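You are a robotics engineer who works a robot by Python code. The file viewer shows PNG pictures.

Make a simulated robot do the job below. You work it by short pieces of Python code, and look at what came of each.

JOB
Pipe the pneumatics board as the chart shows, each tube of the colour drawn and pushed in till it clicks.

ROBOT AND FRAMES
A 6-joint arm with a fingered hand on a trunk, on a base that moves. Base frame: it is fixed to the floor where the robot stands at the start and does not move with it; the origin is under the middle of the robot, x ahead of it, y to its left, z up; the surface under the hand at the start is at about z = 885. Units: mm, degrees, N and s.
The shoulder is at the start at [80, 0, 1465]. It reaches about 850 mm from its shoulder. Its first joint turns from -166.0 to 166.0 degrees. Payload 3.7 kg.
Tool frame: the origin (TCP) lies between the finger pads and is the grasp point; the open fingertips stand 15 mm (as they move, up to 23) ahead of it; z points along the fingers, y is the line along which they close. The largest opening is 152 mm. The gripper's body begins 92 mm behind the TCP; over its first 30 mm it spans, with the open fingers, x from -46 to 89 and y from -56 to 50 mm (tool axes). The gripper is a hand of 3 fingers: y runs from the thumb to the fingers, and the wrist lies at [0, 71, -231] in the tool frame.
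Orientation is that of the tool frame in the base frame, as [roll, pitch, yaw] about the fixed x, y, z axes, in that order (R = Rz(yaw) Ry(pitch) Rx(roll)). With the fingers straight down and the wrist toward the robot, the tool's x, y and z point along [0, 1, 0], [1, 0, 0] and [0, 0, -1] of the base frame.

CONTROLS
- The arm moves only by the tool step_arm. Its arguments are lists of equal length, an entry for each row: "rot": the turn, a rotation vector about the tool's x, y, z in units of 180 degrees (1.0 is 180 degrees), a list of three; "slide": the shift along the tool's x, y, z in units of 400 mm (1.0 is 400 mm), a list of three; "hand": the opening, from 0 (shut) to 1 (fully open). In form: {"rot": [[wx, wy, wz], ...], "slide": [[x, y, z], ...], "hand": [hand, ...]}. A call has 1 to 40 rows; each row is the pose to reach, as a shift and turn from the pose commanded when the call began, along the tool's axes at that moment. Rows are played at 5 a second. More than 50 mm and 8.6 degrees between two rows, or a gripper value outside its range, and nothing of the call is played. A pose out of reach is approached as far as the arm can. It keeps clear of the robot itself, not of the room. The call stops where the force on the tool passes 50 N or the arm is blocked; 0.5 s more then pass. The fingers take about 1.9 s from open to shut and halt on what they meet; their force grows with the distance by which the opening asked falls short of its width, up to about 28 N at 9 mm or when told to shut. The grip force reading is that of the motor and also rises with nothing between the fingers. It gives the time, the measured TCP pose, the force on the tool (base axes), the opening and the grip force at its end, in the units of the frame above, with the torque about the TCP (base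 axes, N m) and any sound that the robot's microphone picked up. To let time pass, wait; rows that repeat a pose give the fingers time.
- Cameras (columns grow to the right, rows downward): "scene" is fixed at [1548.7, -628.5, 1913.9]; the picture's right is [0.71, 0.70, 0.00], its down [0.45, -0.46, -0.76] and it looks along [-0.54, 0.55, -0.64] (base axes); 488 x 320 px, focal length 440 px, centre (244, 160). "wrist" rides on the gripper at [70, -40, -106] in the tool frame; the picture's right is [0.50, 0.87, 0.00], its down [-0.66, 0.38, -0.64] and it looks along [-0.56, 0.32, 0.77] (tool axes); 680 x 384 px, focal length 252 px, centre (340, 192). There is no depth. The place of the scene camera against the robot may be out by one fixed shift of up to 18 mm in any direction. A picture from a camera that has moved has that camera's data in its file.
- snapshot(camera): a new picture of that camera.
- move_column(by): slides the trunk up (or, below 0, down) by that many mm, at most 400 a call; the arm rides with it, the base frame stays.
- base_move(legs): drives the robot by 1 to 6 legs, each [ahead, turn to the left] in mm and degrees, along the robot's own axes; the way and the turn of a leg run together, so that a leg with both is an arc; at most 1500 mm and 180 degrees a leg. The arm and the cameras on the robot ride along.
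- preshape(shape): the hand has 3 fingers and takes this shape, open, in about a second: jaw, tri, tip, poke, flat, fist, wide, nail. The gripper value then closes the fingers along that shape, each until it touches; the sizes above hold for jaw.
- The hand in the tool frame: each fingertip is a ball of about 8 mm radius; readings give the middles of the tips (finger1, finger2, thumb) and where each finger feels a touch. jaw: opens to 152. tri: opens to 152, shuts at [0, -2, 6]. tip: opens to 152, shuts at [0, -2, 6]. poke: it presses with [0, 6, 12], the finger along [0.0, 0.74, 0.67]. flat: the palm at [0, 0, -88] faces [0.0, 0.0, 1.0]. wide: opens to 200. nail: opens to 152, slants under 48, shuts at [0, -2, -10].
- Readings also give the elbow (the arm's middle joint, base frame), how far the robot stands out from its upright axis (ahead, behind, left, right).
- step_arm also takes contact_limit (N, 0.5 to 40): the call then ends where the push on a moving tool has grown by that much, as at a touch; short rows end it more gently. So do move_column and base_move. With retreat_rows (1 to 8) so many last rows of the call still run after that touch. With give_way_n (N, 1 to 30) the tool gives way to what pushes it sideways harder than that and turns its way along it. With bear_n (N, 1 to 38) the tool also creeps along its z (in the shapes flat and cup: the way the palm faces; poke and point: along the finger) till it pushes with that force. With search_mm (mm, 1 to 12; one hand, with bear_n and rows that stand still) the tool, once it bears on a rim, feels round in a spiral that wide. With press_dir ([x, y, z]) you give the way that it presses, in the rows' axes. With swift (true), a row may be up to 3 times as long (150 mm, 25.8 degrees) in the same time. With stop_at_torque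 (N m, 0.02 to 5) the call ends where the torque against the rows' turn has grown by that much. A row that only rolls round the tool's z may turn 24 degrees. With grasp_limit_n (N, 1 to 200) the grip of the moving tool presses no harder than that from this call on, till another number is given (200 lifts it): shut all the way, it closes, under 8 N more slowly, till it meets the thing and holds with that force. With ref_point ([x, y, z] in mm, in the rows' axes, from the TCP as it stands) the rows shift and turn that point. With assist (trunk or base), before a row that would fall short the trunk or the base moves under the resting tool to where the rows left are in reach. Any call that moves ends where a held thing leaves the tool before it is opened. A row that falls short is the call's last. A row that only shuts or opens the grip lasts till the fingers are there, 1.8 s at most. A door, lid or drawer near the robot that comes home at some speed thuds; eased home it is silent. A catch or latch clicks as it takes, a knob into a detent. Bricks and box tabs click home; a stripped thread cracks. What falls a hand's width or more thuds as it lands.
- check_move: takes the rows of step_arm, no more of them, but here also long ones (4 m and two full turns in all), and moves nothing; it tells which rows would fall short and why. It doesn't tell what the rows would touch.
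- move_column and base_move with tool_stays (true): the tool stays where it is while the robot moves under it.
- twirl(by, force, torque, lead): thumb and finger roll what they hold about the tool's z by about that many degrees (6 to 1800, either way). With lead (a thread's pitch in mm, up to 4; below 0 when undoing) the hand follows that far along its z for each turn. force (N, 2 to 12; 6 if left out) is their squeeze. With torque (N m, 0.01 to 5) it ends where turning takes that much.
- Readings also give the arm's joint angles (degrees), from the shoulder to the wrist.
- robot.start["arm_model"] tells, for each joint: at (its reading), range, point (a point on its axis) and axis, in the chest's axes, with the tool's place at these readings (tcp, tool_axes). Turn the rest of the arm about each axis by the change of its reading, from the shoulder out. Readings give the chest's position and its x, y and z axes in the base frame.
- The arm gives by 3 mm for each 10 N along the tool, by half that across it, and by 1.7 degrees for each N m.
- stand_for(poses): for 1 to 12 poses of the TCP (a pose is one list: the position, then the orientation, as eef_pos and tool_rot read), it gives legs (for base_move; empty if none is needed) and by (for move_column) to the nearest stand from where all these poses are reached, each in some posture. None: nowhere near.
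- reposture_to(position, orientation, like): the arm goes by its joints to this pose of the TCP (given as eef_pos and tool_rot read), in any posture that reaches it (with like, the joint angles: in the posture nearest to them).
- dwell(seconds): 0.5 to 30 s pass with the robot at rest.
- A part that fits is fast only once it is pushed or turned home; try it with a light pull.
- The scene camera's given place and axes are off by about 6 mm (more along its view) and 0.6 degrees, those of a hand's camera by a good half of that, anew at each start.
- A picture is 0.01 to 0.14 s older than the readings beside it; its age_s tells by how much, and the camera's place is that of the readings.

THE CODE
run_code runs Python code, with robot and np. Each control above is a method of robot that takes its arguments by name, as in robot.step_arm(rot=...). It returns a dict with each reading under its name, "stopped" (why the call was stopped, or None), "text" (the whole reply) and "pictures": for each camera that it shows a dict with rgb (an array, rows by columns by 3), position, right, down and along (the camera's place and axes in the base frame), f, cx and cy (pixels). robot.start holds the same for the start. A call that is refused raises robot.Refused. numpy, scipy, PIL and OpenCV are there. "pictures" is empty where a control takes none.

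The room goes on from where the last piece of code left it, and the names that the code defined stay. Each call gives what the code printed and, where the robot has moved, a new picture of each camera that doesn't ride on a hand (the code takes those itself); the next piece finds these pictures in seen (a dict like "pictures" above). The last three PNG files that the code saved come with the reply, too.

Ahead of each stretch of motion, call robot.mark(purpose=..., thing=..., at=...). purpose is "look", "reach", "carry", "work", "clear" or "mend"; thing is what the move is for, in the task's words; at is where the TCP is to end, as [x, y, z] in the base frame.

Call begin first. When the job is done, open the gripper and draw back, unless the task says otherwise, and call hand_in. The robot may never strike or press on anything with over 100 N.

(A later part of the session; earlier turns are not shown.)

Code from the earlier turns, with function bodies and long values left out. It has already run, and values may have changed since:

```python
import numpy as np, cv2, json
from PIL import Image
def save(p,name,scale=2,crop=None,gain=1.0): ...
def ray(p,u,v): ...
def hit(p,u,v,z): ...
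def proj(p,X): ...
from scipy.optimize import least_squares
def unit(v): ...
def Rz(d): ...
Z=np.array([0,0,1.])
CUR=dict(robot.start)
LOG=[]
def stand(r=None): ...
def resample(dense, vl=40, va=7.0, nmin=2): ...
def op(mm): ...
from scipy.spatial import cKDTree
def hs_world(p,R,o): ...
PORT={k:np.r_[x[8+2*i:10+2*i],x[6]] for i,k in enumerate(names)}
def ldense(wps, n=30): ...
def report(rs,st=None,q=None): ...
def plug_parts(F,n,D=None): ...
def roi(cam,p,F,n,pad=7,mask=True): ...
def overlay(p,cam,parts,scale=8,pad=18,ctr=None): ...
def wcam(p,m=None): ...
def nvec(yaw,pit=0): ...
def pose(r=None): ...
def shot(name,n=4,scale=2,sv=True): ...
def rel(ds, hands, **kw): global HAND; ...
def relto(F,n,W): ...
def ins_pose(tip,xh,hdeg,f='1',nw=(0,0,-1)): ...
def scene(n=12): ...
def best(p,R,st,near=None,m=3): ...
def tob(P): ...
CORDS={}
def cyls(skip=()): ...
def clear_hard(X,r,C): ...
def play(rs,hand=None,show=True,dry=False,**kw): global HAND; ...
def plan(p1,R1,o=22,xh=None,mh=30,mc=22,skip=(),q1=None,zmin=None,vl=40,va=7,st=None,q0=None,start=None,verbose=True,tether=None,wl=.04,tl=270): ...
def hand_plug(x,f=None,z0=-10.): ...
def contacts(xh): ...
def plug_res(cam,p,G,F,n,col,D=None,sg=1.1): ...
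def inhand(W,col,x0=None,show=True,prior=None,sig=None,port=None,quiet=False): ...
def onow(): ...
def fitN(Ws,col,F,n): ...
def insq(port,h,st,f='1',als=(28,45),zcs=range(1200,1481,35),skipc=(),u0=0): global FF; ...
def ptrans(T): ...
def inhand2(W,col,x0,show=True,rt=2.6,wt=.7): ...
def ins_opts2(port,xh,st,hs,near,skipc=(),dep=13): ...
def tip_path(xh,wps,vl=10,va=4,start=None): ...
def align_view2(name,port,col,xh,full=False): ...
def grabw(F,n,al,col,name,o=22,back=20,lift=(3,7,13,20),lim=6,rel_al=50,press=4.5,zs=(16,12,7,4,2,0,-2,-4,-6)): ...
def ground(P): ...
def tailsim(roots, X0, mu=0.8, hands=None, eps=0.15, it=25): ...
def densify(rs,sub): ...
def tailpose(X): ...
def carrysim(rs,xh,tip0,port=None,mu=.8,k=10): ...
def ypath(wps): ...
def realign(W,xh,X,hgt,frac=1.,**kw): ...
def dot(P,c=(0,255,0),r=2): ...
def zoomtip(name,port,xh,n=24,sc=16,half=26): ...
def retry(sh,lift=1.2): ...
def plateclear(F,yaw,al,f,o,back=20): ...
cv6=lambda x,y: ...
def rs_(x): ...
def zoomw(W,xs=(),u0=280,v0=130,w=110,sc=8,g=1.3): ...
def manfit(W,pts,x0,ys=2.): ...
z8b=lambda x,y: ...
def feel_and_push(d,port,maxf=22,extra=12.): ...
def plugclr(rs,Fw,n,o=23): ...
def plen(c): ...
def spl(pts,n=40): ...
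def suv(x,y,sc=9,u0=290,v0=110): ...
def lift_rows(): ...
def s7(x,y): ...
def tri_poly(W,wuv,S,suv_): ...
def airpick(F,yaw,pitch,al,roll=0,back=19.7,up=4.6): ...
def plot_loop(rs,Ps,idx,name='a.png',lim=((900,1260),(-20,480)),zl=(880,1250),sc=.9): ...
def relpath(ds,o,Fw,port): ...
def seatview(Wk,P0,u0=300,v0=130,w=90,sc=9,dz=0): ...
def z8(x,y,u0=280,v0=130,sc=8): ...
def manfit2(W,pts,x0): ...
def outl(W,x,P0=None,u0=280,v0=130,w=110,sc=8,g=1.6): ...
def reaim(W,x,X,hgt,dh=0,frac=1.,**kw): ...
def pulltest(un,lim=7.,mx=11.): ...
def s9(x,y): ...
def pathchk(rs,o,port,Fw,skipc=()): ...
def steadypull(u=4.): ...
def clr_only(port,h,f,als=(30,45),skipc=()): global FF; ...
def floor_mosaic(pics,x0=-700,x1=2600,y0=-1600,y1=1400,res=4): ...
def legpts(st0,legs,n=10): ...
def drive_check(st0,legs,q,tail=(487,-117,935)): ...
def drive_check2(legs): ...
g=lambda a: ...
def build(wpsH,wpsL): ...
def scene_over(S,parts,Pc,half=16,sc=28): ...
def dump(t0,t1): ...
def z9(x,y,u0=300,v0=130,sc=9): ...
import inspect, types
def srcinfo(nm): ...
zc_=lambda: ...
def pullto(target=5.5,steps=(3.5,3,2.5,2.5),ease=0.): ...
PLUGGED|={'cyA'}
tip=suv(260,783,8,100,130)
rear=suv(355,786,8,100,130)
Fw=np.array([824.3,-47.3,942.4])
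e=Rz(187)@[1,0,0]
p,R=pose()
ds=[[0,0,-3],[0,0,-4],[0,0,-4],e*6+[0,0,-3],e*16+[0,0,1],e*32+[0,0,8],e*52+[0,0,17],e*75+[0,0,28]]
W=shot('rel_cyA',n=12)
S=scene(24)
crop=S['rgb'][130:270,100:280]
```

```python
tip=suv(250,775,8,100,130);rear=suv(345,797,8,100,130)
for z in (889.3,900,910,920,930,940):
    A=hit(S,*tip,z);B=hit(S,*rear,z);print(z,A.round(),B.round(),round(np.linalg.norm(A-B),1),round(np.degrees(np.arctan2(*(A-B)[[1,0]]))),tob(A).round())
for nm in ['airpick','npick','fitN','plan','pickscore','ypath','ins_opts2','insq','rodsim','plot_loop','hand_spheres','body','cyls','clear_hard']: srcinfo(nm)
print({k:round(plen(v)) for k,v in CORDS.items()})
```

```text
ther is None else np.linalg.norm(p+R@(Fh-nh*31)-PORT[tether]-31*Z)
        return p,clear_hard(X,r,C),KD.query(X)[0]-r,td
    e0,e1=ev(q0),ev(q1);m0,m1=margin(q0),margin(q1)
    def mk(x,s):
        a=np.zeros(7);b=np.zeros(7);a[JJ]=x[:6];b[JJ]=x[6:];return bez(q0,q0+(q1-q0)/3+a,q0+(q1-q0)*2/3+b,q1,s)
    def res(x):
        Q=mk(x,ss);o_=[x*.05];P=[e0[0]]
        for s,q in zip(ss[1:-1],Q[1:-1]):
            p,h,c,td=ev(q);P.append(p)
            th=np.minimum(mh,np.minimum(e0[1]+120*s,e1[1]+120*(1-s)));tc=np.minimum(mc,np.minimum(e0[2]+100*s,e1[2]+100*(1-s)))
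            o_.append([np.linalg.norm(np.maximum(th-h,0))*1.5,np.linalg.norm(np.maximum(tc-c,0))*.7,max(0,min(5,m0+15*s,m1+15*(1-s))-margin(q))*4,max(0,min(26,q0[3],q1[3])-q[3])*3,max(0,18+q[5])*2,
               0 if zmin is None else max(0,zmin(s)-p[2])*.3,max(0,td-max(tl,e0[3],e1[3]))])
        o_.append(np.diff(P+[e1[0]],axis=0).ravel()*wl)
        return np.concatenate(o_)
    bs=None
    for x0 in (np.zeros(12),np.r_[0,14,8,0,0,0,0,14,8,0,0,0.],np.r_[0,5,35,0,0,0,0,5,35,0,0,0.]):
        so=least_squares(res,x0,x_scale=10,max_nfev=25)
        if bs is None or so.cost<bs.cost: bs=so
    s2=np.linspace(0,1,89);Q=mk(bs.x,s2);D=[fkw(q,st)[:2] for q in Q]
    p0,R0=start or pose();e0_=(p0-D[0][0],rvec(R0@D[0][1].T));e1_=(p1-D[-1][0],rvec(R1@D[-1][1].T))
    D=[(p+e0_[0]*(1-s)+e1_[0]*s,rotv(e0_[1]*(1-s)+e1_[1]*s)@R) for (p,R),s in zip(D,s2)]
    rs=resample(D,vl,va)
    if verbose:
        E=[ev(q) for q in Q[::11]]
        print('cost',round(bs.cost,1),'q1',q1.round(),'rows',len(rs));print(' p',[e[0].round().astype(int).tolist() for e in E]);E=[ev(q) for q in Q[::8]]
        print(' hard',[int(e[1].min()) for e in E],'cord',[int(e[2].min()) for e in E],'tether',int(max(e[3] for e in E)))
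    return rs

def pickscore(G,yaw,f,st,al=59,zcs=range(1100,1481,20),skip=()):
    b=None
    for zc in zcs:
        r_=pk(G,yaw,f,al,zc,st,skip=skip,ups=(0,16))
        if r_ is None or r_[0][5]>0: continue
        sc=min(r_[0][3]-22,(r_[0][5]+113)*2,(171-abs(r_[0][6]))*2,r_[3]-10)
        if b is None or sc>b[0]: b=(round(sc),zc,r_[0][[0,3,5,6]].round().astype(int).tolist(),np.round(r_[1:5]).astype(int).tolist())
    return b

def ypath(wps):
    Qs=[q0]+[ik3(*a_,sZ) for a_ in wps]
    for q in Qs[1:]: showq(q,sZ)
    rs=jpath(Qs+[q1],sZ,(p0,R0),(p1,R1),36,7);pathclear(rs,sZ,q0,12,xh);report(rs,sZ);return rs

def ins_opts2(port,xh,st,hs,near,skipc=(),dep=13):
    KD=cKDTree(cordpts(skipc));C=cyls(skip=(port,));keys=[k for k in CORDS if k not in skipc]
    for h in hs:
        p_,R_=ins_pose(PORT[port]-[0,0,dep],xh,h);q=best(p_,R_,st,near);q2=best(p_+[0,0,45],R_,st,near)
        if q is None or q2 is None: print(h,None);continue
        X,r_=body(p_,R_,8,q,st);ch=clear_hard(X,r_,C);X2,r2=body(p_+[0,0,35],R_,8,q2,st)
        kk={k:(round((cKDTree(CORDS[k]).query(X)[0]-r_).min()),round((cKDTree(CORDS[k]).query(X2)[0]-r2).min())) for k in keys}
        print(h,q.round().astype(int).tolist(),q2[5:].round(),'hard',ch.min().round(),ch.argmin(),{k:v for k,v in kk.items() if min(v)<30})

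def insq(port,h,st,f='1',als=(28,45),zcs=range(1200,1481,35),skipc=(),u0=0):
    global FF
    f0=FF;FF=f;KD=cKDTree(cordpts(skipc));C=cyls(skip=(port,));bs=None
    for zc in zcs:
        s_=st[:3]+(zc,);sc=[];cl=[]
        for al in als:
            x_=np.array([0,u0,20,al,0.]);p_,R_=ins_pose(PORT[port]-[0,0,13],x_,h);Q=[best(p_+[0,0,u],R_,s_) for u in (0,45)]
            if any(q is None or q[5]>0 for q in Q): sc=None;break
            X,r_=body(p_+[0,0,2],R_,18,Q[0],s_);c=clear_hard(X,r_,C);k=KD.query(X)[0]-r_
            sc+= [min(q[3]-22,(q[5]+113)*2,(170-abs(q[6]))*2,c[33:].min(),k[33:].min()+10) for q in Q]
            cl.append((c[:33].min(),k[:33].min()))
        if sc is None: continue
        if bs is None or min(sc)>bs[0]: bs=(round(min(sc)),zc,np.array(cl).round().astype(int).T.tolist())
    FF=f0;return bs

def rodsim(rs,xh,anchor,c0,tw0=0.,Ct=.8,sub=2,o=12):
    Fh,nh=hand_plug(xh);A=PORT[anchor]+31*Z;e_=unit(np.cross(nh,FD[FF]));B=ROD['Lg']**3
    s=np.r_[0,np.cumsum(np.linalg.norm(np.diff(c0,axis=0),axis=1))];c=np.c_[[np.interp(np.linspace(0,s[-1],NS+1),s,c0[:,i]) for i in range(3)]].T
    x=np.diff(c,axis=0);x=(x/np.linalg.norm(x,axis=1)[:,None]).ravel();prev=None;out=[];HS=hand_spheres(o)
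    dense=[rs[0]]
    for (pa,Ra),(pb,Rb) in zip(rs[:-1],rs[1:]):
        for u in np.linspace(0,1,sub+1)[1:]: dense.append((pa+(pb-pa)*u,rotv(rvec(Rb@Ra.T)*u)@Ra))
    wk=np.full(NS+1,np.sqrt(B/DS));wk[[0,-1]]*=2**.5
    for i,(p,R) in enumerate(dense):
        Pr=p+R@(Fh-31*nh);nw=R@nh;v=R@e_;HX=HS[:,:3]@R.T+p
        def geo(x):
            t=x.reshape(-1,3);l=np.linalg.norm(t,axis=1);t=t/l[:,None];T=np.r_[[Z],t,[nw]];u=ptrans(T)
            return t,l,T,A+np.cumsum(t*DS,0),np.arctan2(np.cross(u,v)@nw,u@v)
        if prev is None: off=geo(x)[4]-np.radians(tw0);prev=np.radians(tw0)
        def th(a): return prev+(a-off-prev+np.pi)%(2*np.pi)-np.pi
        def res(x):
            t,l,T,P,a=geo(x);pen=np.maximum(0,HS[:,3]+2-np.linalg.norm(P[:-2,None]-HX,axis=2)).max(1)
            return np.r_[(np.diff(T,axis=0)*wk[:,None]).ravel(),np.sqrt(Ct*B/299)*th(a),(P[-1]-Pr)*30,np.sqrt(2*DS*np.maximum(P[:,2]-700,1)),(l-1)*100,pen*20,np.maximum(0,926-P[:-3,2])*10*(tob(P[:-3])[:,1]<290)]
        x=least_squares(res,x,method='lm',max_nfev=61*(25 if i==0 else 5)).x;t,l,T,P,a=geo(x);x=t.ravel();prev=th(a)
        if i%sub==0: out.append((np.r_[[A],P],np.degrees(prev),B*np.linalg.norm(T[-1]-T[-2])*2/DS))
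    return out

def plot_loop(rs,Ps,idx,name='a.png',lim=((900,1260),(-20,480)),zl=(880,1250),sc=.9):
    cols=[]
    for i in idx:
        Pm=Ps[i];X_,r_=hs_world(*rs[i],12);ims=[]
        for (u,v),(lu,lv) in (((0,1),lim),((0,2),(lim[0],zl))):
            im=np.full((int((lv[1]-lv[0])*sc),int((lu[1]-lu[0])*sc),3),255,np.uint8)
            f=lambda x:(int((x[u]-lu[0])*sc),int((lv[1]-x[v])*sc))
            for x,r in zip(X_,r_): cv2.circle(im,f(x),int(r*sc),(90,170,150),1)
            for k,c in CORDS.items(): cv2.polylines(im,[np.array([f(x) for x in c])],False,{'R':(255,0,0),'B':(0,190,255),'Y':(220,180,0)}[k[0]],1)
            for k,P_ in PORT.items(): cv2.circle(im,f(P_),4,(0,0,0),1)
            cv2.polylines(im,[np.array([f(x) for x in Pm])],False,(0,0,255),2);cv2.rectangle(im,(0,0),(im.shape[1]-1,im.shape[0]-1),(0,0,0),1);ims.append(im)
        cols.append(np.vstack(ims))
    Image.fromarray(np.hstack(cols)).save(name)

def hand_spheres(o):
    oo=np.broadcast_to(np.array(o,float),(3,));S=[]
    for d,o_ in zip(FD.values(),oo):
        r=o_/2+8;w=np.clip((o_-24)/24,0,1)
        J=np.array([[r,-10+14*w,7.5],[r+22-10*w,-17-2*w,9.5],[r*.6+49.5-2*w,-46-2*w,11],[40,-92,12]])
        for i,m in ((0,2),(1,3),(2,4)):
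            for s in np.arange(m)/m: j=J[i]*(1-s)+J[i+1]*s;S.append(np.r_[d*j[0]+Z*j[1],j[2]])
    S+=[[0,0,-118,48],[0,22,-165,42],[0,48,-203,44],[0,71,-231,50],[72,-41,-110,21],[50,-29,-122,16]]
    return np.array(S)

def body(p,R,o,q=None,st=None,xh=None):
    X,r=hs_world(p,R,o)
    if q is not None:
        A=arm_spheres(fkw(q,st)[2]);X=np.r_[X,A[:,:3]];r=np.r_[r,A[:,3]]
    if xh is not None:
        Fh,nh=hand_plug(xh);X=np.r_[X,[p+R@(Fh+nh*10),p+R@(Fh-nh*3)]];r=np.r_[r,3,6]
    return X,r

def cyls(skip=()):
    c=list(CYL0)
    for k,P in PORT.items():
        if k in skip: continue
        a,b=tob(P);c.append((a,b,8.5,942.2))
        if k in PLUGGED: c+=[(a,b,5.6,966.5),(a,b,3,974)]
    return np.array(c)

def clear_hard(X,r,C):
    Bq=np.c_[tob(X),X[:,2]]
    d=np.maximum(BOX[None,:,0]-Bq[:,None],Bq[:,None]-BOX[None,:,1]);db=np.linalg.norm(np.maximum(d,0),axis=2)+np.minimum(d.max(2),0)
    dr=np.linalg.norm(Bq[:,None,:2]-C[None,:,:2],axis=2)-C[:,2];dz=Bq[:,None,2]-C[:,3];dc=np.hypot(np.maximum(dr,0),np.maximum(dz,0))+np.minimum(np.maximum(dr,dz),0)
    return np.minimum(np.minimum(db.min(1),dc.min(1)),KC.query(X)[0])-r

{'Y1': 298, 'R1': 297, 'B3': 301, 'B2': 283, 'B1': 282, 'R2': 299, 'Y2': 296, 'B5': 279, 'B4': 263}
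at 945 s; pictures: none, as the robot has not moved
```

```python
for z in (889.3,900,910,920,930,940):
    A=hit(S,*tip,z);B=hit(S,*rear,z);print(z,A.round(),B.round(),round(np.linalg.norm(A-B),1),round(np.degrees(np.arctan2(*(A-B)[[1,0]]))),tob(A).round())
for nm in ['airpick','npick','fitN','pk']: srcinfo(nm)
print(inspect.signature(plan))
print(CORDS['R1'][::3].round())
```

```text
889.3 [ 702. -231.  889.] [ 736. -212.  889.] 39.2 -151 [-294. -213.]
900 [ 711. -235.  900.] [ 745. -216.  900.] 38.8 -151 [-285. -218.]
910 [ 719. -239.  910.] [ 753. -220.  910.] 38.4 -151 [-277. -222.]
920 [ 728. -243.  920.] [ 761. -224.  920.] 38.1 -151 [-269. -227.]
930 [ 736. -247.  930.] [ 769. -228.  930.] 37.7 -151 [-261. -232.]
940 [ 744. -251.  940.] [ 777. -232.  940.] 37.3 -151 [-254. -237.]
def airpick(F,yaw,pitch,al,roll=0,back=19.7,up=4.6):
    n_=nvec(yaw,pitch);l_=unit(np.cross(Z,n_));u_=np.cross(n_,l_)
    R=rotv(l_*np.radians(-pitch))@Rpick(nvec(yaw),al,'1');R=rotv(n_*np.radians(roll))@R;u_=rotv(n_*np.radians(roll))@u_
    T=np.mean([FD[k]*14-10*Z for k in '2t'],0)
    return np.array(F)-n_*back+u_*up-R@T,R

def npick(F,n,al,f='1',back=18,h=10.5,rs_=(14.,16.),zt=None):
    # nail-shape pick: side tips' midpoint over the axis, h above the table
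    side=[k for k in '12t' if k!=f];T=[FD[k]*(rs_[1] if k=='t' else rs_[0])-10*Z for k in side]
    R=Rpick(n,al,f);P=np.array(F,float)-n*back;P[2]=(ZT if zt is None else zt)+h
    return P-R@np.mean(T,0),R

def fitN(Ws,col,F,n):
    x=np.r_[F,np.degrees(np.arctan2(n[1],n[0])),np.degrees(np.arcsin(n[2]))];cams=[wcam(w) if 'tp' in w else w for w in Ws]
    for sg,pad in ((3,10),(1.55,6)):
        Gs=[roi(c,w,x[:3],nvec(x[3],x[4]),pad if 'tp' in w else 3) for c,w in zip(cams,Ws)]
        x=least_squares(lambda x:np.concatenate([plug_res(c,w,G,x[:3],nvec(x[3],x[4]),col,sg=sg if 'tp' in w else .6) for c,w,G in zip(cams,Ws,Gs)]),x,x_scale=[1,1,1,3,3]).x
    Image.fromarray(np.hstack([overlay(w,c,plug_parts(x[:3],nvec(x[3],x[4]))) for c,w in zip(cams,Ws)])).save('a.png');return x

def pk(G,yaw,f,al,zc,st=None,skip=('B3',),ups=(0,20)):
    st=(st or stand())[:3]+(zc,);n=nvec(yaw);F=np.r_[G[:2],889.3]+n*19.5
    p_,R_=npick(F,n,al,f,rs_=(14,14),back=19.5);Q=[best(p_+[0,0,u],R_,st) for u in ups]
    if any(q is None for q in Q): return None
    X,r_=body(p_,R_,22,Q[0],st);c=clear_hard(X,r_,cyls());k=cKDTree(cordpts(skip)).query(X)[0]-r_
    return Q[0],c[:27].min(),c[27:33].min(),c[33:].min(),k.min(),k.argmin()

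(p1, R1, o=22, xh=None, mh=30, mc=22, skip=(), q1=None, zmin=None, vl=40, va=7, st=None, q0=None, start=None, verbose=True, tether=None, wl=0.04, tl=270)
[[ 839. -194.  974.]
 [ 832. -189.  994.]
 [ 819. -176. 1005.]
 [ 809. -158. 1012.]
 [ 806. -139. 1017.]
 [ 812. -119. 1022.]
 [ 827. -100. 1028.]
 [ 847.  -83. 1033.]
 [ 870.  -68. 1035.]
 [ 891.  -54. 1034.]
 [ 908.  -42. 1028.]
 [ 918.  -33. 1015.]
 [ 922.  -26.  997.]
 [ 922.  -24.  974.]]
at 945 s; pictures: none, as the robot has not moved
```

```python
C=cyls();KR=cKDTree(CORDS['R1'])
for z in (889.3,910,930):
    A=hit(S,*tip,z);B=hit(S,*rear,z);n=unit(A-B);F=A-n*11
    for al in (59,70):
        p_,R_=airpick(F,209,0,al)
        X_,r_=hs_world(p_,R_,22);k=KR.query(X_)[0]-r_;c=clear_hard(X_,r_,C)
        o=[]
        for zc in (1331,1360,1400):
            q=best(p_,R_,stand()[:3]+(zc,));o.append(None if q is None else q[[3,5,6]].round().astype(int).tolist())
        print(z,al,p_.round(),'R1',k.min().round(),k.argmin(),'hard',c[:27].min().round(),c[27:].min().round(),o)
for h in (25,35,45,55):
    print(h,[insq('thOUT',h,stand(),zcs=[zc],als=(30,45)) for zc in (1290,1331,1360)])
```

```text
889.3 59 [ 719. -221.  889.] R1 -0.0 28 hard -1.0 18.0 [[37, -86, -145], None, None]
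889.3 70 [ 720. -221.  887.] R1 20.0 27 hard 2.0 36.0 [[62, -88, -148], [57, -83, -145], [46, -74, -140]]
910 59 [ 737. -229.  910.] R1 -9.0 27 hard 7.0 12.0 [[30, -84, -145], None, None]
910 70 [ 738. -229.  908.] R1 11.0 27 hard 14.0 31.0 [[59, -88, -150], [53, -83, -146], [43, -74, -141]]
930 59 [ 753. -237.  930.] R1 -5.0 27 hard 14.0 17.0 [None, None, None]
930 70 [ 754. -237.  928.] R1 13.0 27 hard 18.0 35.0 [[55, -88, -150], [49, -82, -147], [38, -74, -142]]
25 [(65, 1290, [[13, 7], [1, 5]]), (63, 1331, [[13, 7], [1, 5]]), (58, 1360, [[13, 7], [1, 5]])]
35 [(59, 1290, [[17, 5], [3, 10]]), (62, 1331, [[17, 5], [3, 10]]), (59, 1360, [[17, 5], [3, 10]])]
45 [(37, 1290, [[15, 4], [5, 9]]), (33, 1331, [[15, 4], [5, 9]]), (28, 1360, [[15, 4], [5, 9]])]
55 [(4, 1290, [[14, 3], [6, 8]]), None, None]
at 945 s; pictures: none, as the robot has not moved
```

```python
CORDS['R3']=spl([[824,-47,974],[830,-52,995],[850,-70,1000],[868,-110,985],[858,-155,955],[830,-177,935],[795,-208,928],[765,-226,925]])
A=hit(S,*tip,910);F=A-nvec(209)*11
ph,Rh=airpick(F,209,0,66);ph=ph+[0,0,62];print(ph)
rs=plan(ph,Rh,o=24,mc=15);report(rs)
```

```text
[ 737.154438   -228.97922497  970.31163929]
cost 1.2 q1 [  28.   50.    0.   61.  -32.  -97. -155.] rows 7
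 p [[745, -58, 984], [743, -81, 986], [741, -103, 987], [739, -124, 986], [738, -146, 984], [737, -167, 981], [737, -188, 978], [737, -209, 974], [737, -229, 970]]
 hard [59, 66, 66, 68, 70, 62, 55, 51, 49, 49, 53, 58] cord [22, 17, 15, 14, 15, 18, 22, 27, 33, 36, 36, 37] tether 0
rows 7 err 0.0 margin 14.0 J4min 61.0 |J6|min 97.0 dq 6 elbow z 1105 chart 191 qend [  28.   50.    0.   61.  -32.  -97. -155.]
at 945 s; pictures: none, as the robot has not moved
```

```python
robot.mark(purpose='reach',thing='free end of the red tube',at=(ph-[0,0,62]).tolist())
r=play(rs,op(22))
W1=shot('r3t1',n=12)
```

```text
rows 7 err 0.0 margin 14.0 J4min 61.0 |J6|min 97.0 dq 6 elbow z 1105 chart 191 qend [  28.   50.    0.   61.  -32.  -97. -155.]
t 946.6 p [737.7, -229.5, 969.0] rot [167.5, -20.4, -118.8] F [0.1, 0.0, 0.4] op 21.3 gf 0.0 stop None
   q [28.6, 48.7, 0.0, 62.8, -32.1, -98.1, -155.9] base [164.7, -281.4, 37.6] zc 1332.1 tips [[17.0, 10.0, -9.7], [-17.0, 10.1, -9.9], [-0.4, -18.7, -10.0]] {"joints allow a turn about the tool's z of": [50.0, -10.0], 'stops so far': 1}
at 947 s; pictures: scene, r3t1.png
```

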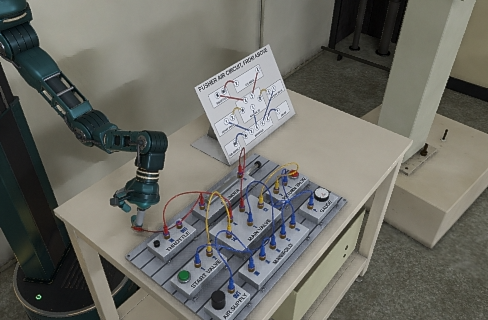

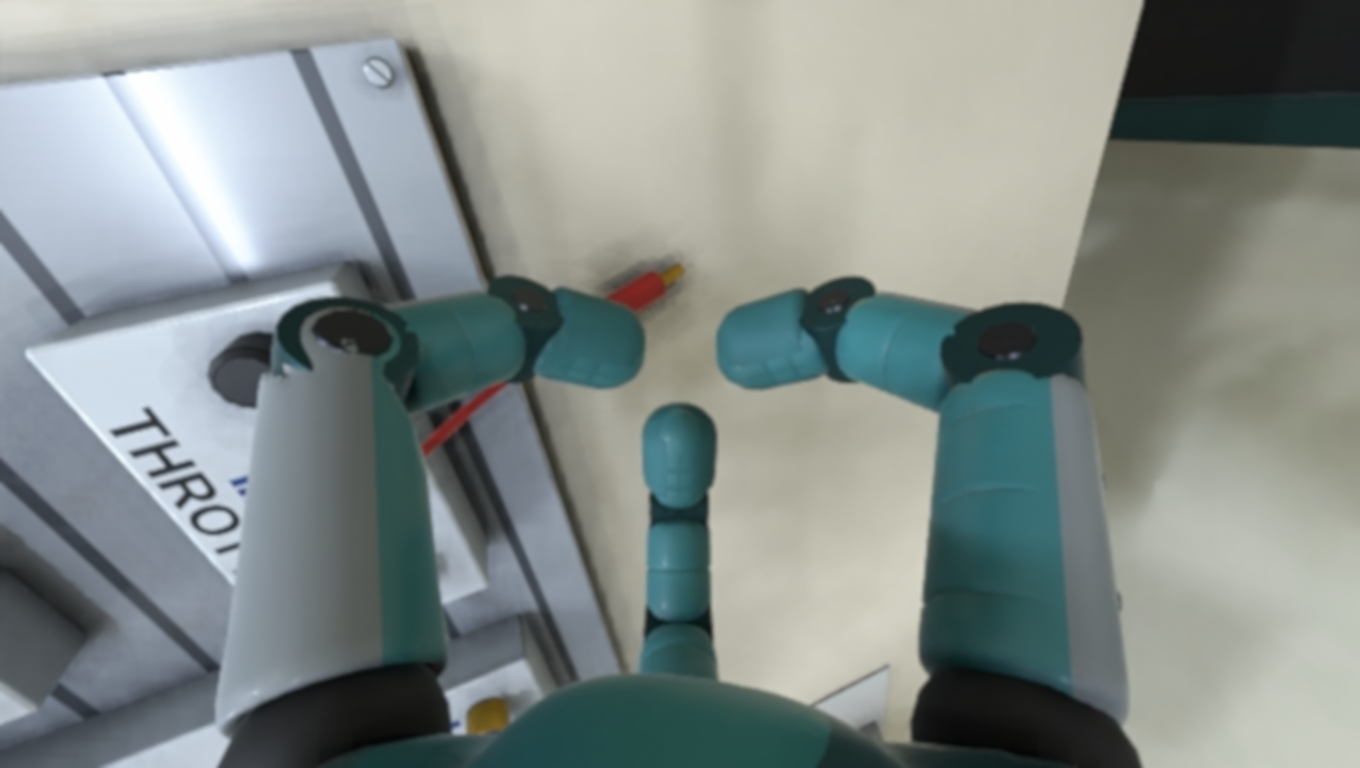

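```python
cam=wcam(W1);o1,d1=ray(cam,341.3,133.8);o2,d2=ray(S,*tip)
t_=np.linalg.lstsq(np.c_[d1,-d2],o2-o1,rcond=None)[0];print(o1+d1*t_[0],o2+d2*t_[1])
T0=o1+d1*t_[0]
x=fitN([W1,S],'red',T0-nvec(209,-10)*12,nvec(209,-10));print(x.round(1))
print(nvec(209,-10))
print(hit(cam,341.3,133.8,887),hit(cam,341.3,133.8,889.3))
```

```text
[ 707.89766129 -232.57055183  896.13769979] [ 707.75181434 -233.30870228  895.97091191]
[ 717.8 -226.2  892.  -164.3  -16.4]
[-0.86133227 -0.47744427 -0.17364818]
[ 704.53523712 -229.8414918   887.        ] [ 705.38157435 -230.52840845  889.3       ]
at 947 s; pictures: a.png
```

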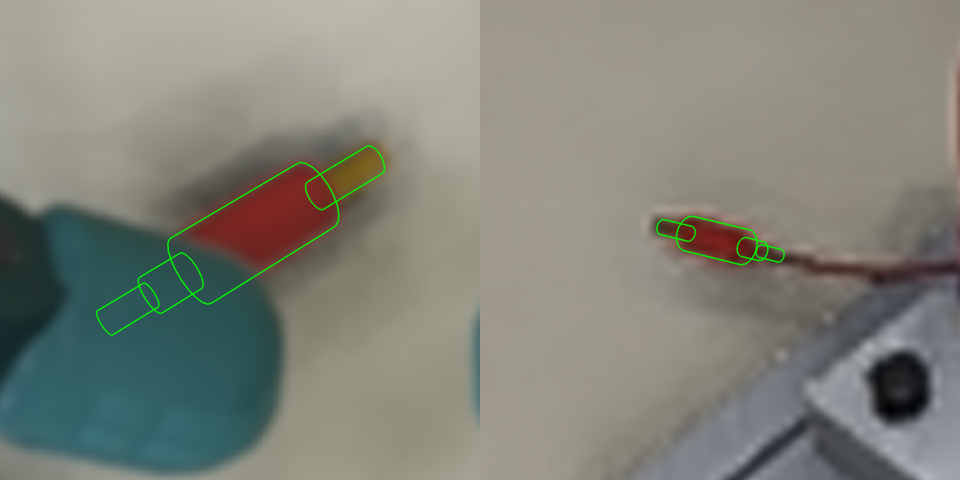

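```python
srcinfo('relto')
F=x[:3].copy();F[2]=890.3;yaw,pitch=198.,-15.
pg,Rg=airpick(F,yaw,pitch,59,up=5.)
X_,r_=hs_world(pg,Rg,22);c=clear_hard(X_,r_,cyls());print(pg,c.round().astype(int).tolist(),(KR.query(X_)[0]-r_).min())
rs=resample(ldense([pose(),(pg+[0,0,24],Rg)]),22,5)
r=play(rs,op(22))
W2=shot('r3t2',n=12)
x=fitN([W1,W2],'red',F,nvec(yaw,pitch));print(x.round(1))
```

```text
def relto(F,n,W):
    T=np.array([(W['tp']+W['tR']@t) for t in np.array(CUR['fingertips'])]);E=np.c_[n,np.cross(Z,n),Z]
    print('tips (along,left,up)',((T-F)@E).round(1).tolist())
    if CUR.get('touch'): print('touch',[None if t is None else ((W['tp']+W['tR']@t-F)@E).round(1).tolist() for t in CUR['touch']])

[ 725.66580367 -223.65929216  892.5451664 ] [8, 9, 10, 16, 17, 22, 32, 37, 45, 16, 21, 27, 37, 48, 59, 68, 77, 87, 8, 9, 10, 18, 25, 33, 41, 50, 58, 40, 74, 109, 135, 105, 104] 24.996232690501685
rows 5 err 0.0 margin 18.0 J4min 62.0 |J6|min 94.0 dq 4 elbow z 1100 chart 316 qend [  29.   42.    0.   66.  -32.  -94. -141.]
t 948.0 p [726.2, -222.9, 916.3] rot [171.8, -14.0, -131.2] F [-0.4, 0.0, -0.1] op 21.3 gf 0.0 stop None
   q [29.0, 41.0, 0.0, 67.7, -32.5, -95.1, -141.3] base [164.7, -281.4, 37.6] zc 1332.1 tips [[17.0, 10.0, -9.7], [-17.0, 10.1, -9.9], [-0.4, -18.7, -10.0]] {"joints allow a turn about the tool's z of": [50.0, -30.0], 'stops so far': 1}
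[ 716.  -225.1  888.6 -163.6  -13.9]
at 948 s; pictures: scene, r3t2.png, a.png
```

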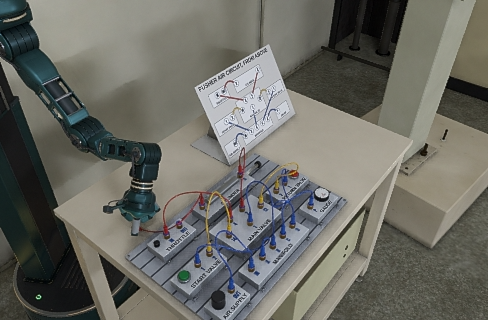

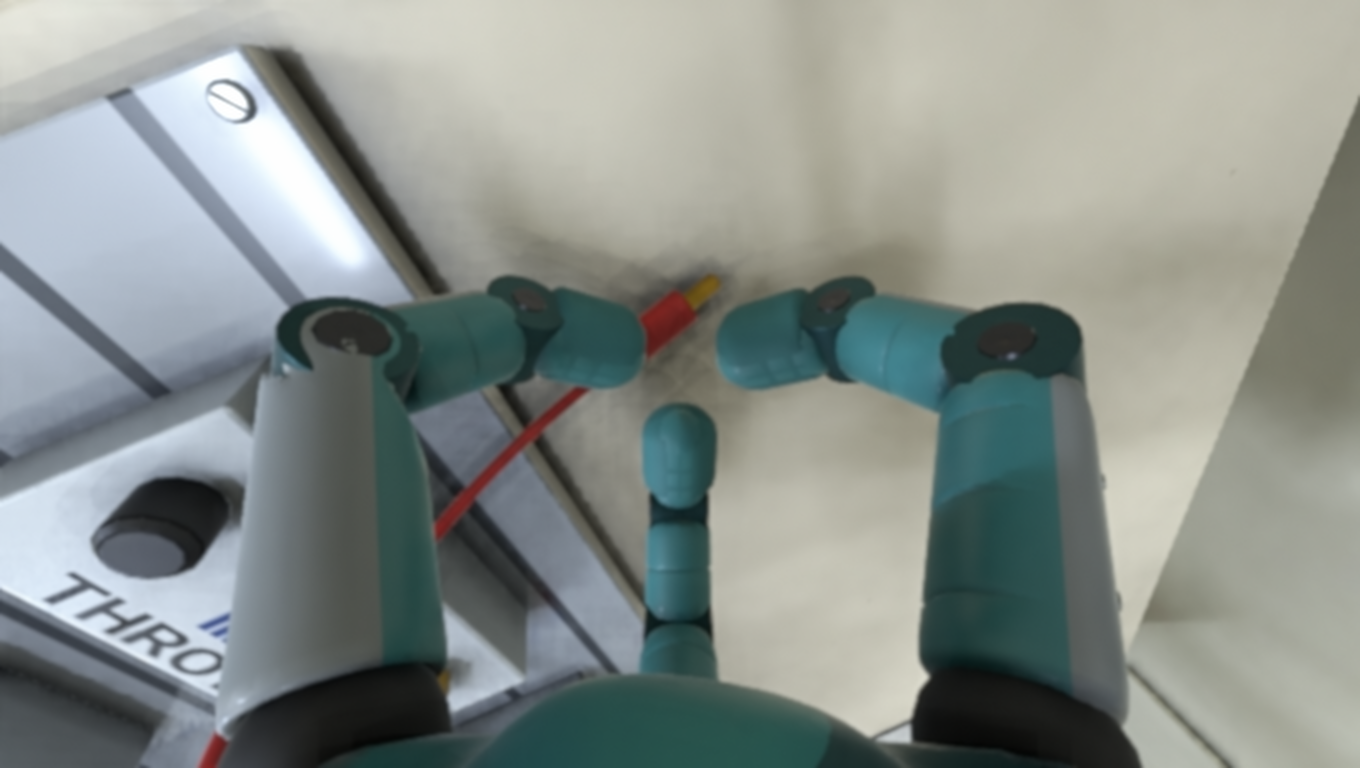

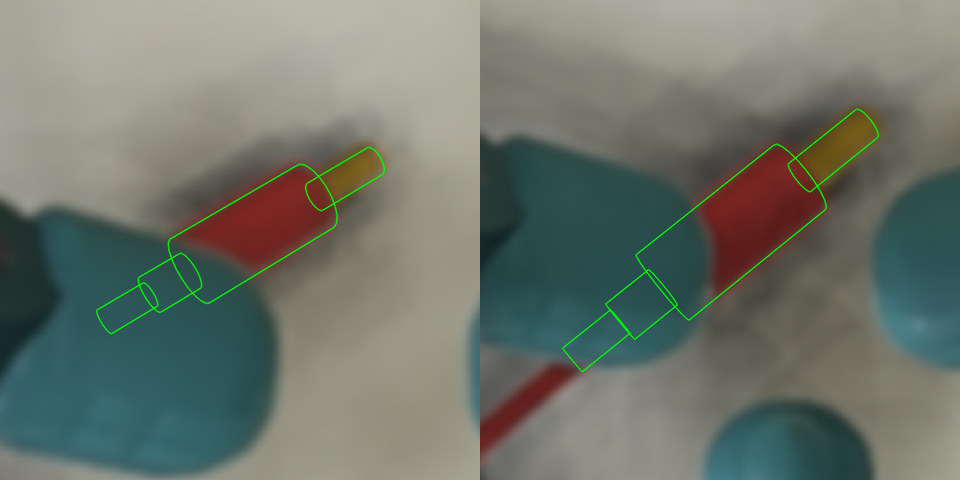

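```python
xfit=x.copy()
C=cyls(skip=('thOUT',))
for h in (-25,-15,-5,5,15,25,35):
    o=[]
    for al in (6,20,32,45):
        x_=np.array([0,0,20,al,0.]);p_,R_=ins_pose(PORT['thOUT']-[0,0,13],x_,h);q=best(p_,R_,stand())
        X_,r_=hs_world(p_,R_,10);c=clear_hard(X_,r_,C);X2,r2=hs_world(p_+[0,0,6],R_,24);c2=clear_hard(X2,r2,C)
        o.append((al,None if q is None else q[[3,5,6]].round().astype(int).tolist(),int(c.min()),int(c.argmin()),int(c2.min())))
    print(h,o)
```

```text
-25 [(6, None, 3, 3, 1), (20, [42, -94, -73], 7, 2, 4), (32, [52, -92, -67], 10, 2, 7), (45, [55, -88, -56], 4, 11, 7)]
-15 [(6, [27, -87, -86], 0, 3, 0), (20, [55, -89, -85], 3, 3, 1), (32, [64, -85, -78], 7, 2, 3), (45, [68, -80, -66], 5, 11, 6)]
-5 [(6, [42, -86, -99], 1, 3, 0), (20, [64, -84, -96], 2, 3, 1), (32, [73, -78, -88], 4, 3, 2), (45, [77, -70, -75], 6, 3, 3)]
5 [(6, [51, -83, -110], 5, 3, 5), (20, [70, -78, -106], 4, 3, 5), (32, [79, -70, -98], 3, 3, 4), (45, [83, -60, -85], 4, 3, 4)]
15 [(6, [57, -79, -121], 10, 2, 11), (20, [75, -73, -117], 8, 3, 10), (32, [83, -64, -109], 6, 3, 9), (45, [87, -51, -97], 4, 3, 7)]
25 [(6, [61, -75, -132], 16, 2, 17), (20, [78, -68, -128], 14, 3, 17), (32, [85, -58, -122], 11, 3, 15), (45, [89, -44, -112], 6, 11, 9)]
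35 [(6, [64, -72, -143], 21, 2, 22), (20, [79, -65, -140], 19, 2, 22), (32, [85, -54, -136], 14, 11, 18), (45, [88, -39, -132], 4, 11, 7)]
at 948 s; pictures: none, as the robot has not moved
```

```python
F=xfit[:3].copy();cam=wcam(W2);uvF=proj(cam,F);F=hit(cam,*uvF,889.2);yaw,pitch=196.5,-14.5;n=nvec(yaw,pitch);left=unit(np.cross(Z,n));print(F)
pg,Rg=airpick(F+left*1.5,yaw,pitch,59,up=3.6)
robot.mark(purpose='reach',thing='free end of the red tube',at=pg.tolist())
r=play([(pg+[0,0,z],Rg) for z in (17,11,6,2.5,0,0)],op(22),contact_limit=5)
W3=shot('r3t3',n=12)
x3=fitN([W3],'red',F,n) if False else None
relto(F,n,W3)
Image.fromarray(overlay(W3,wcam(W3),plug_parts(F,n))).save('a.png')
```

```text
[ 716.09288493 -225.39402667  889.2       ]
rows 6 err 0.0 margin 21.0 J4min 61.0 |J6|min 91.0 dq 1 elbow z 1099 chart 313 qend [  29.   41.    0.   61.  -33.  -91. -137.]
t 949.5 p [726.0, -223.1, 891.1] rot [171.9, -14.0, -132.2] F [0.1, 0.1, -0.8] op 21.3 gf 0.0 stop None
   q [29.2, 40.6, 0.0, 63.0, -32.5, -91.3, -137.9] base [164.7, -281.4, 37.6] zc 1332.1 tips [[17.0, 10.0, -9.7], [-17.0, 10.1, -9.9], [-0.4, -18.7, -10.0]] {"joints allow a turn about the tool's z of": [40.0, -30.0], 'stops so far': 1}
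tips (along,left,up) [[1.9, 1.7, 16.5], [-23.4, -15.0, 8.5], [-23.6, 17.2, 8.7]]
at 950 s; pictures: scene, r3t3.png, a.png
```

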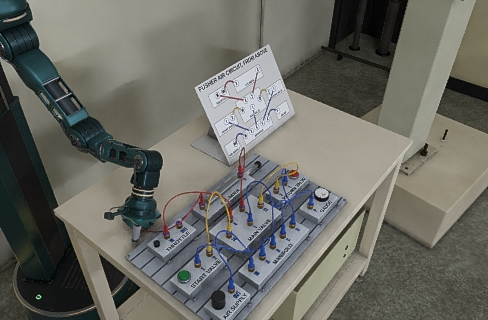

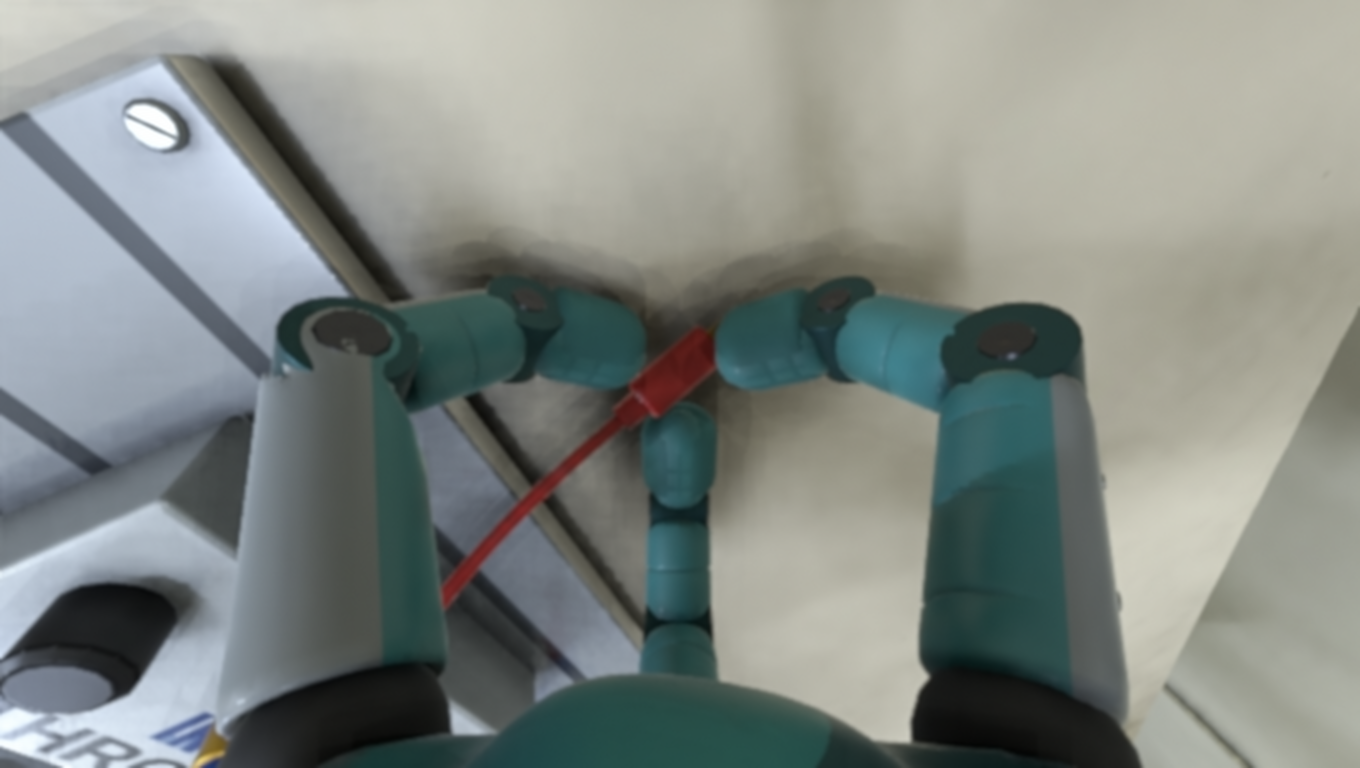

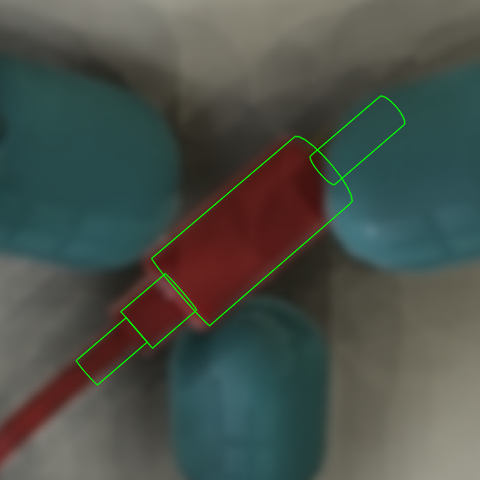

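```python
r=rel([[0,0,0]]*4,[op(22),0,0,0],grasp_limit_n=6)
Wb=shot('r3tb',4,sv=False);relto(F,n,Wb)
robot.mark(purpose='carry',thing='free end of the red tube to the throttle OUT port',at=[828,-143,975])
r=rel([[0,0,z] for z in (3,7,13,20)],[0]*4,grasp_limit_n=10)
Wc=shot('r3tc',12);xh=inhand(Wc,'red',[0,-3,19.5,50,0]);contacts(xh)
```

```text
t 951.0 p [726.0, -223.2, 890.9] rot [171.9, -14.0, -132.2] F [-0.1, 0.8, 0.2] op 12.1 gf 4.3 stop None
   q [29.2, 40.6, 0.0, 63.0, -32.5, -91.2, -137.9] base [164.7, -281.4, 37.6] zc 1332.1 tips [[11.7, 6.9, -9.3], [-12.4, 7.3, -10.6], [0.5, -14.2, -9.6]] {'mean force': [-0.06, 0.15, 0.14], 'touch': [[6.8, 4.3, -3.4], [-9.8, 0.5, -6.8], [-4.2, -7.8, -6.9]], "joints allow a turn about the tool's z of": [40.0, -30.0], 'stops so far': 1}
tips (along,left,up) [[-3.1, 1.8, 14.4], [-21.5, -10.3, 9.8], [-20.7, 14.0, 9.0]]
touch [[-4.9, 1.6, 7.2], [-20.6, -3.3, 5.9], [-20.1, 6.3, 6.2]]
t 952.2 p [725.5, -223.9, 911.0] rot [171.9, -14.0, -132.3] F [0.3, -0.1, -0.2] op 12.2 gf 7.5 stop None
   q [29.2, 41.1, 0.0, 66.3, -32.6, -94.4, -139.9] base [164.7, -281.4, 37.6] zc 1332.1 tips [[11.7, 6.9, -9.3], [-12.4, 7.3, -10.6], [0.5, -14.2, -9.6]] {'touch': [[6.1, 3.8, -2.6], [-10.0, 0.6, -5.0], [-3.8, -8.7, -6.0]], "joints allow a turn about the tool's z of": [50.0, -30.0], 'stops so far': 1}
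in hand [ 0.1 -3.9 16.4 56.1  2.2] tip [11.9  8.2  9.1]
 tips(along,lat,up) [[1.0, -0.6, 14.8], [-16.4, 12.5, 4.4], [-16.4, -12.6, 3.8]] touch [[-0.5, -0.4, 5.7], [-14.6, 5.4, -1.0], [-14.9, -5.8, 0.2]]
at 952 s; pictures: scene, r3tc.png, a.png
```

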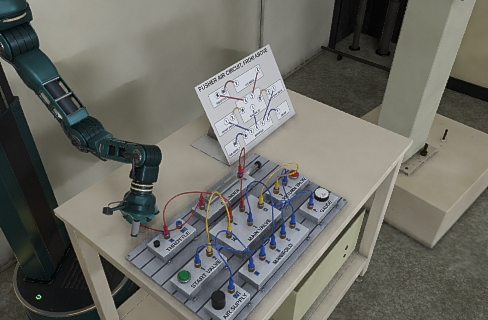

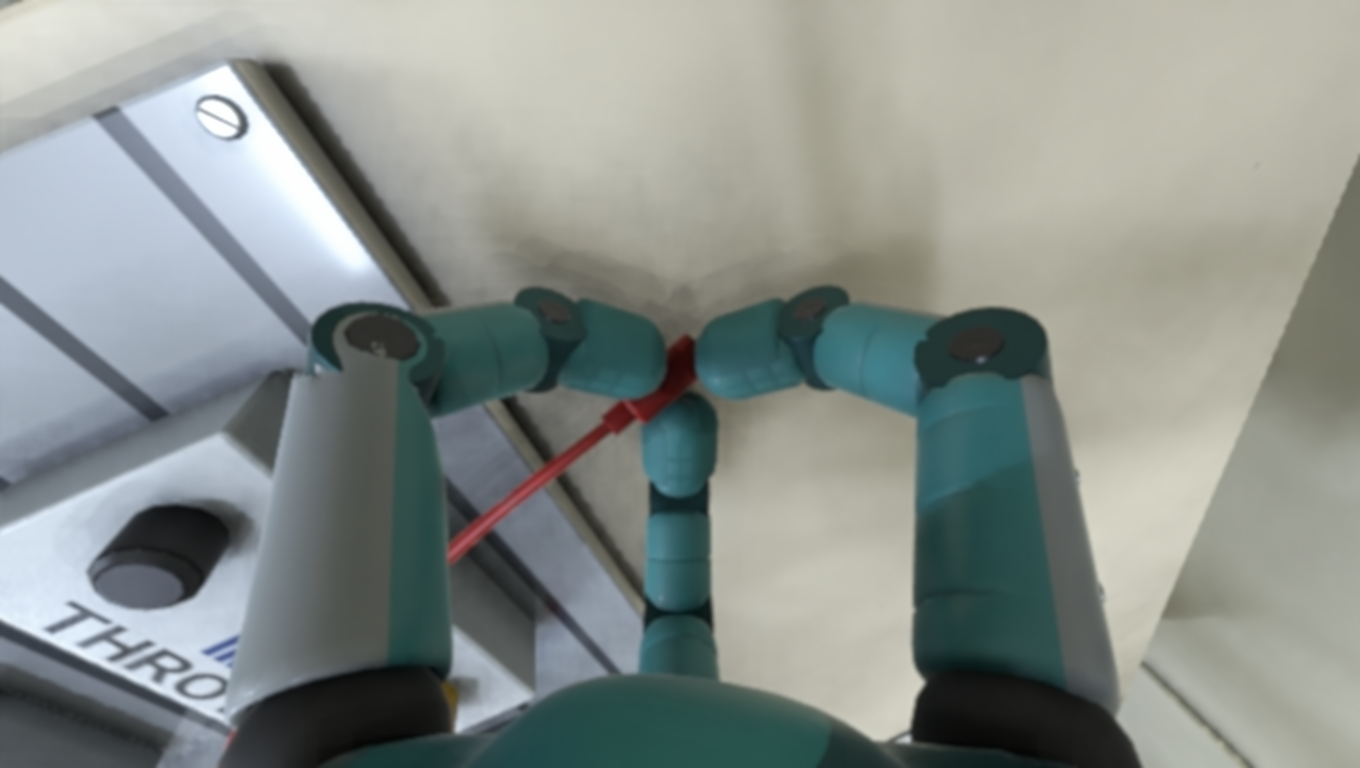

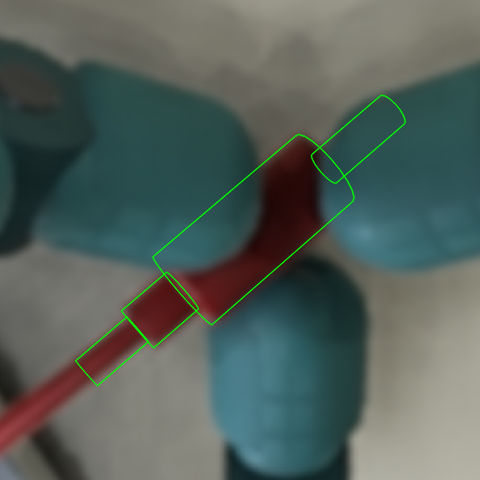

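```python
r=rel([[0,0,1],[0,0,2],[0,0,3],[0,0,4]],[0]*4,grasp_limit_n=18)
Wd=shot('r3td',12,sv=False);xh=inhand(Wd,'red',xh);contacts(xh)
```

```text
t 953.4 p [726.5, -222.5, 913.6] rot [171.9, -14.0, -132.3] F [0.0, -0.4, 0.2] op 11.1 gf 12.3 stop None
   q [29.2, 41.3, 0.0, 66.7, -32.7, -94.9, -140.2] base [164.7, -281.4, 37.6] zc 1332.1 tips [[10.5, 6.8, -9.7], [-12.4, 7.3, -10.6], [0.1, -13.0, -10.0]] {'touch': [[5.6, 3.8, -3.9], [-10.3, 0.0, -4.3], [-4.6, -8.0, -5.2]], "joints allow a turn about the tool's z of": [50.0, -30.0], 'stops so far': 1}
in hand [ 0.3 -3.6 15.2 54.9  1.7] tip [10.9  7.5  8.6]
 tips(along,lat,up) [[0.9, -0.1, 14.6], [-15.3, 12.2, 4.1], [-15.1, -11.6, 4.0]] touch [[-0.5, -0.2, 6.5], [-13.4, 4.8, -2.2], [-13.4, -5.0, -0.9]]
at 953 s; pictures: scene, a.png
```

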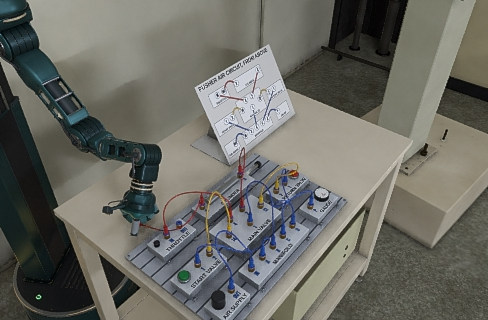

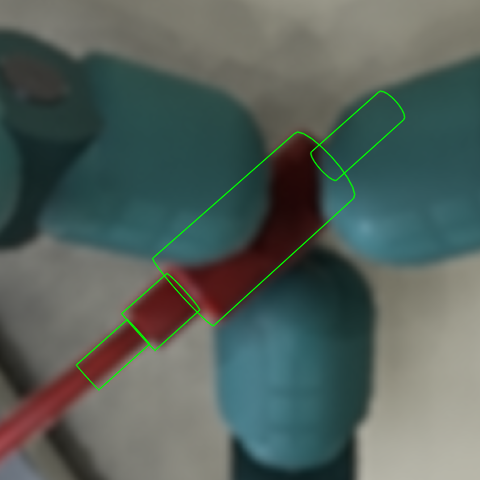

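```python
xb=inhand(Wb,'red',[0,-3,18,56,0])
Fb,nb=hand_plug(xb);print(Wb['tp']+Wb['tR']@Fb-F,Wb['tR']@nb,n)
Image.fromarray(np.hstack([zoomw(W3,u0=290,v0=140,w=90,sc=6,g=1.6),zoomw(Wb,[xb],u0=290,v0=140,w=90,sc=6,g=1.6),zoomw(Wd,[xh],u0=290,v0=140,w=90,sc=6,g=1.6)])).save('b.png')
```

```text
in hand [-0.1 -3.4 15.8 56.2  1.4] tip [12.1  7.6  8.3]
[ 5.65557835 -0.09520485  1.26176268] [-0.91914318 -0.251614   -0.30304424] [-0.92827906 -0.27496879 -0.25038   ]
at 953 s; pictures: a.png, b.png
```

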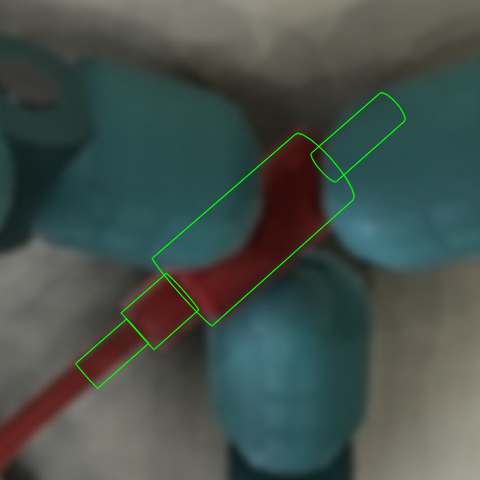

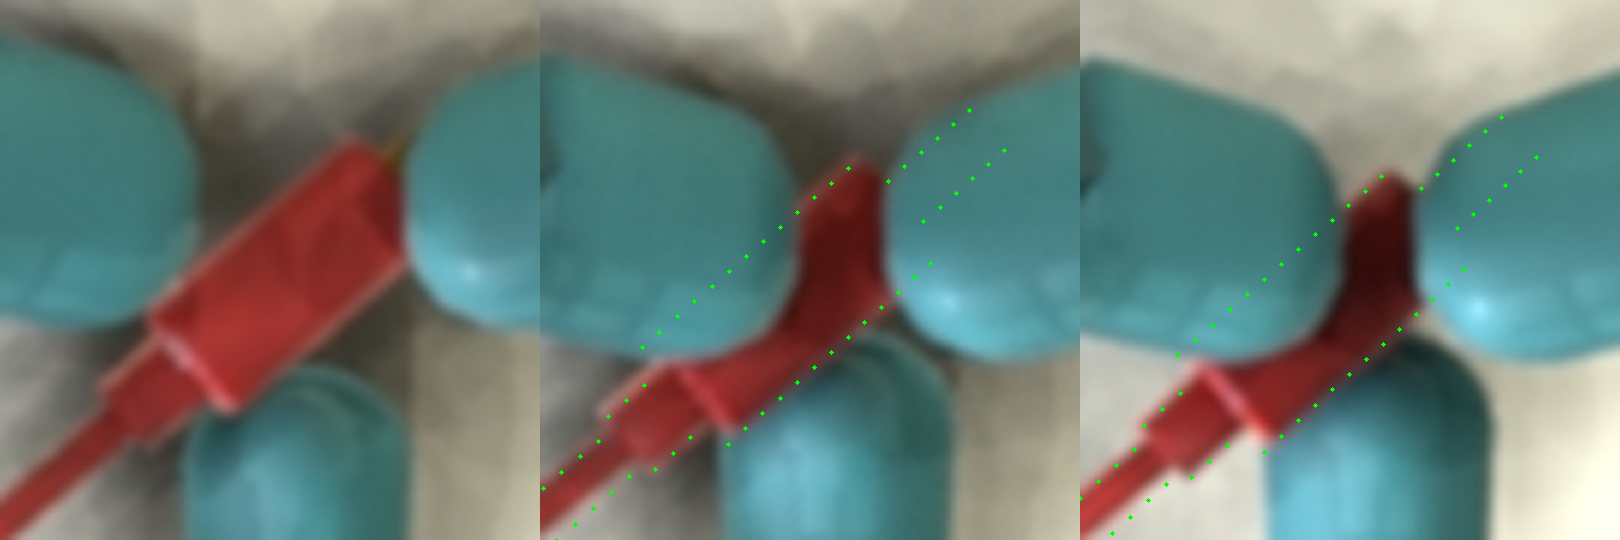

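```python
robot.mark(purpose='mend',thing='better grip on the free end of the red tube',at=(pg-n*6).tolist())
bk=-n*5.5
r=rel([[0,0,-8],[0,0,-17],[0,0,-23.5],[0,0,-23.5],[0,0,-23],np.array([0,0,-22.3])+bk*.5,np.array([0,0,-22.3])+bk,np.array([0,0,-22.3])+bk],[0,0,0,op(17),op(21),op(21),op(21),op(21)])
W4=shot('r3t4',12,sv=False)
x4=fitN([W4],'red',F-n*3,n);print(x4.round(1))
cam=wcam(W4)
def fitz(W,x0,zF):
    x=np.array([x0[0],x0[1],x0[3],x0[4]]);cam=wcam(W)
    for sg,pad in ((3,10),(1.55,6)):
        G=roi(cam,W,np.r_[x[:2],zF],nvec(x[2],x[3]),pad)
        x=least_squares(lambda x:np.r_[plug_res(cam,W,G,np.r_[x[:2],zF],nvec(x[2],x[3]),'red',sg=sg),(x[3]+15)*.05],x,x_scale=[1,1,3,3]).x
    return x
for zF in (889.2,890.7):
    y=fitz(W4,np.r_[F-n*3,yaw,pitch],zF);print(zF,y.round(1))
    F4=np.r_[y[:2],zF];n4=nvec(y[2],y[3]);l4=unit(np.cross(Z,n4));E=np.c_[n4,l4,np.cross(n4,l4)]
    print(((np.array([W4['tp']+W4['tR']@t for t in np.array(CUR['fingertips'])])-F4)@E).round(1).tolist())
Image.fromarray(np.hstack([overlay(W4,cam,plug_parts(F4,n4))])).save('a.png')
```

```text
t 955.7 p [730.4, -222.3, 893.7] rot [171.9, -14.1, -132.2] F [0.6, 0.0, 0.3] op 20.3 gf 0.1 stop None
   q [29.1, 41.8, 0.0, 61.3, -32.5, -90.8, -137.6] base [164.7, -281.4, 37.6] zc 1332.1 tips [[15.9, 9.8, -10.0], [-15.6, 9.0, -10.3], [0.2, -18.6, -10.0]] {"joints allow a turn about the tool's z of": [40.0, -30.0], 'stops so far': 1}
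[ 723.3 -225.9  893.  -176.5  -32. ]
889.2 [ 722.6 -223.9  187.1  -28.3]
[[-4.1, 1.7, 20.4], [-21.5, -17.5, 2.5], [-26.0, 13.8, -0.3]]
890.7 [ 722.7 -224.7  186.7  -28.6]
[[-3.4, 0.9, 19.1], [-20.6, -18.6, 1.2], [-25.3, 12.8, -1.7]]
at 956 s; pictures: scene, a.png
```

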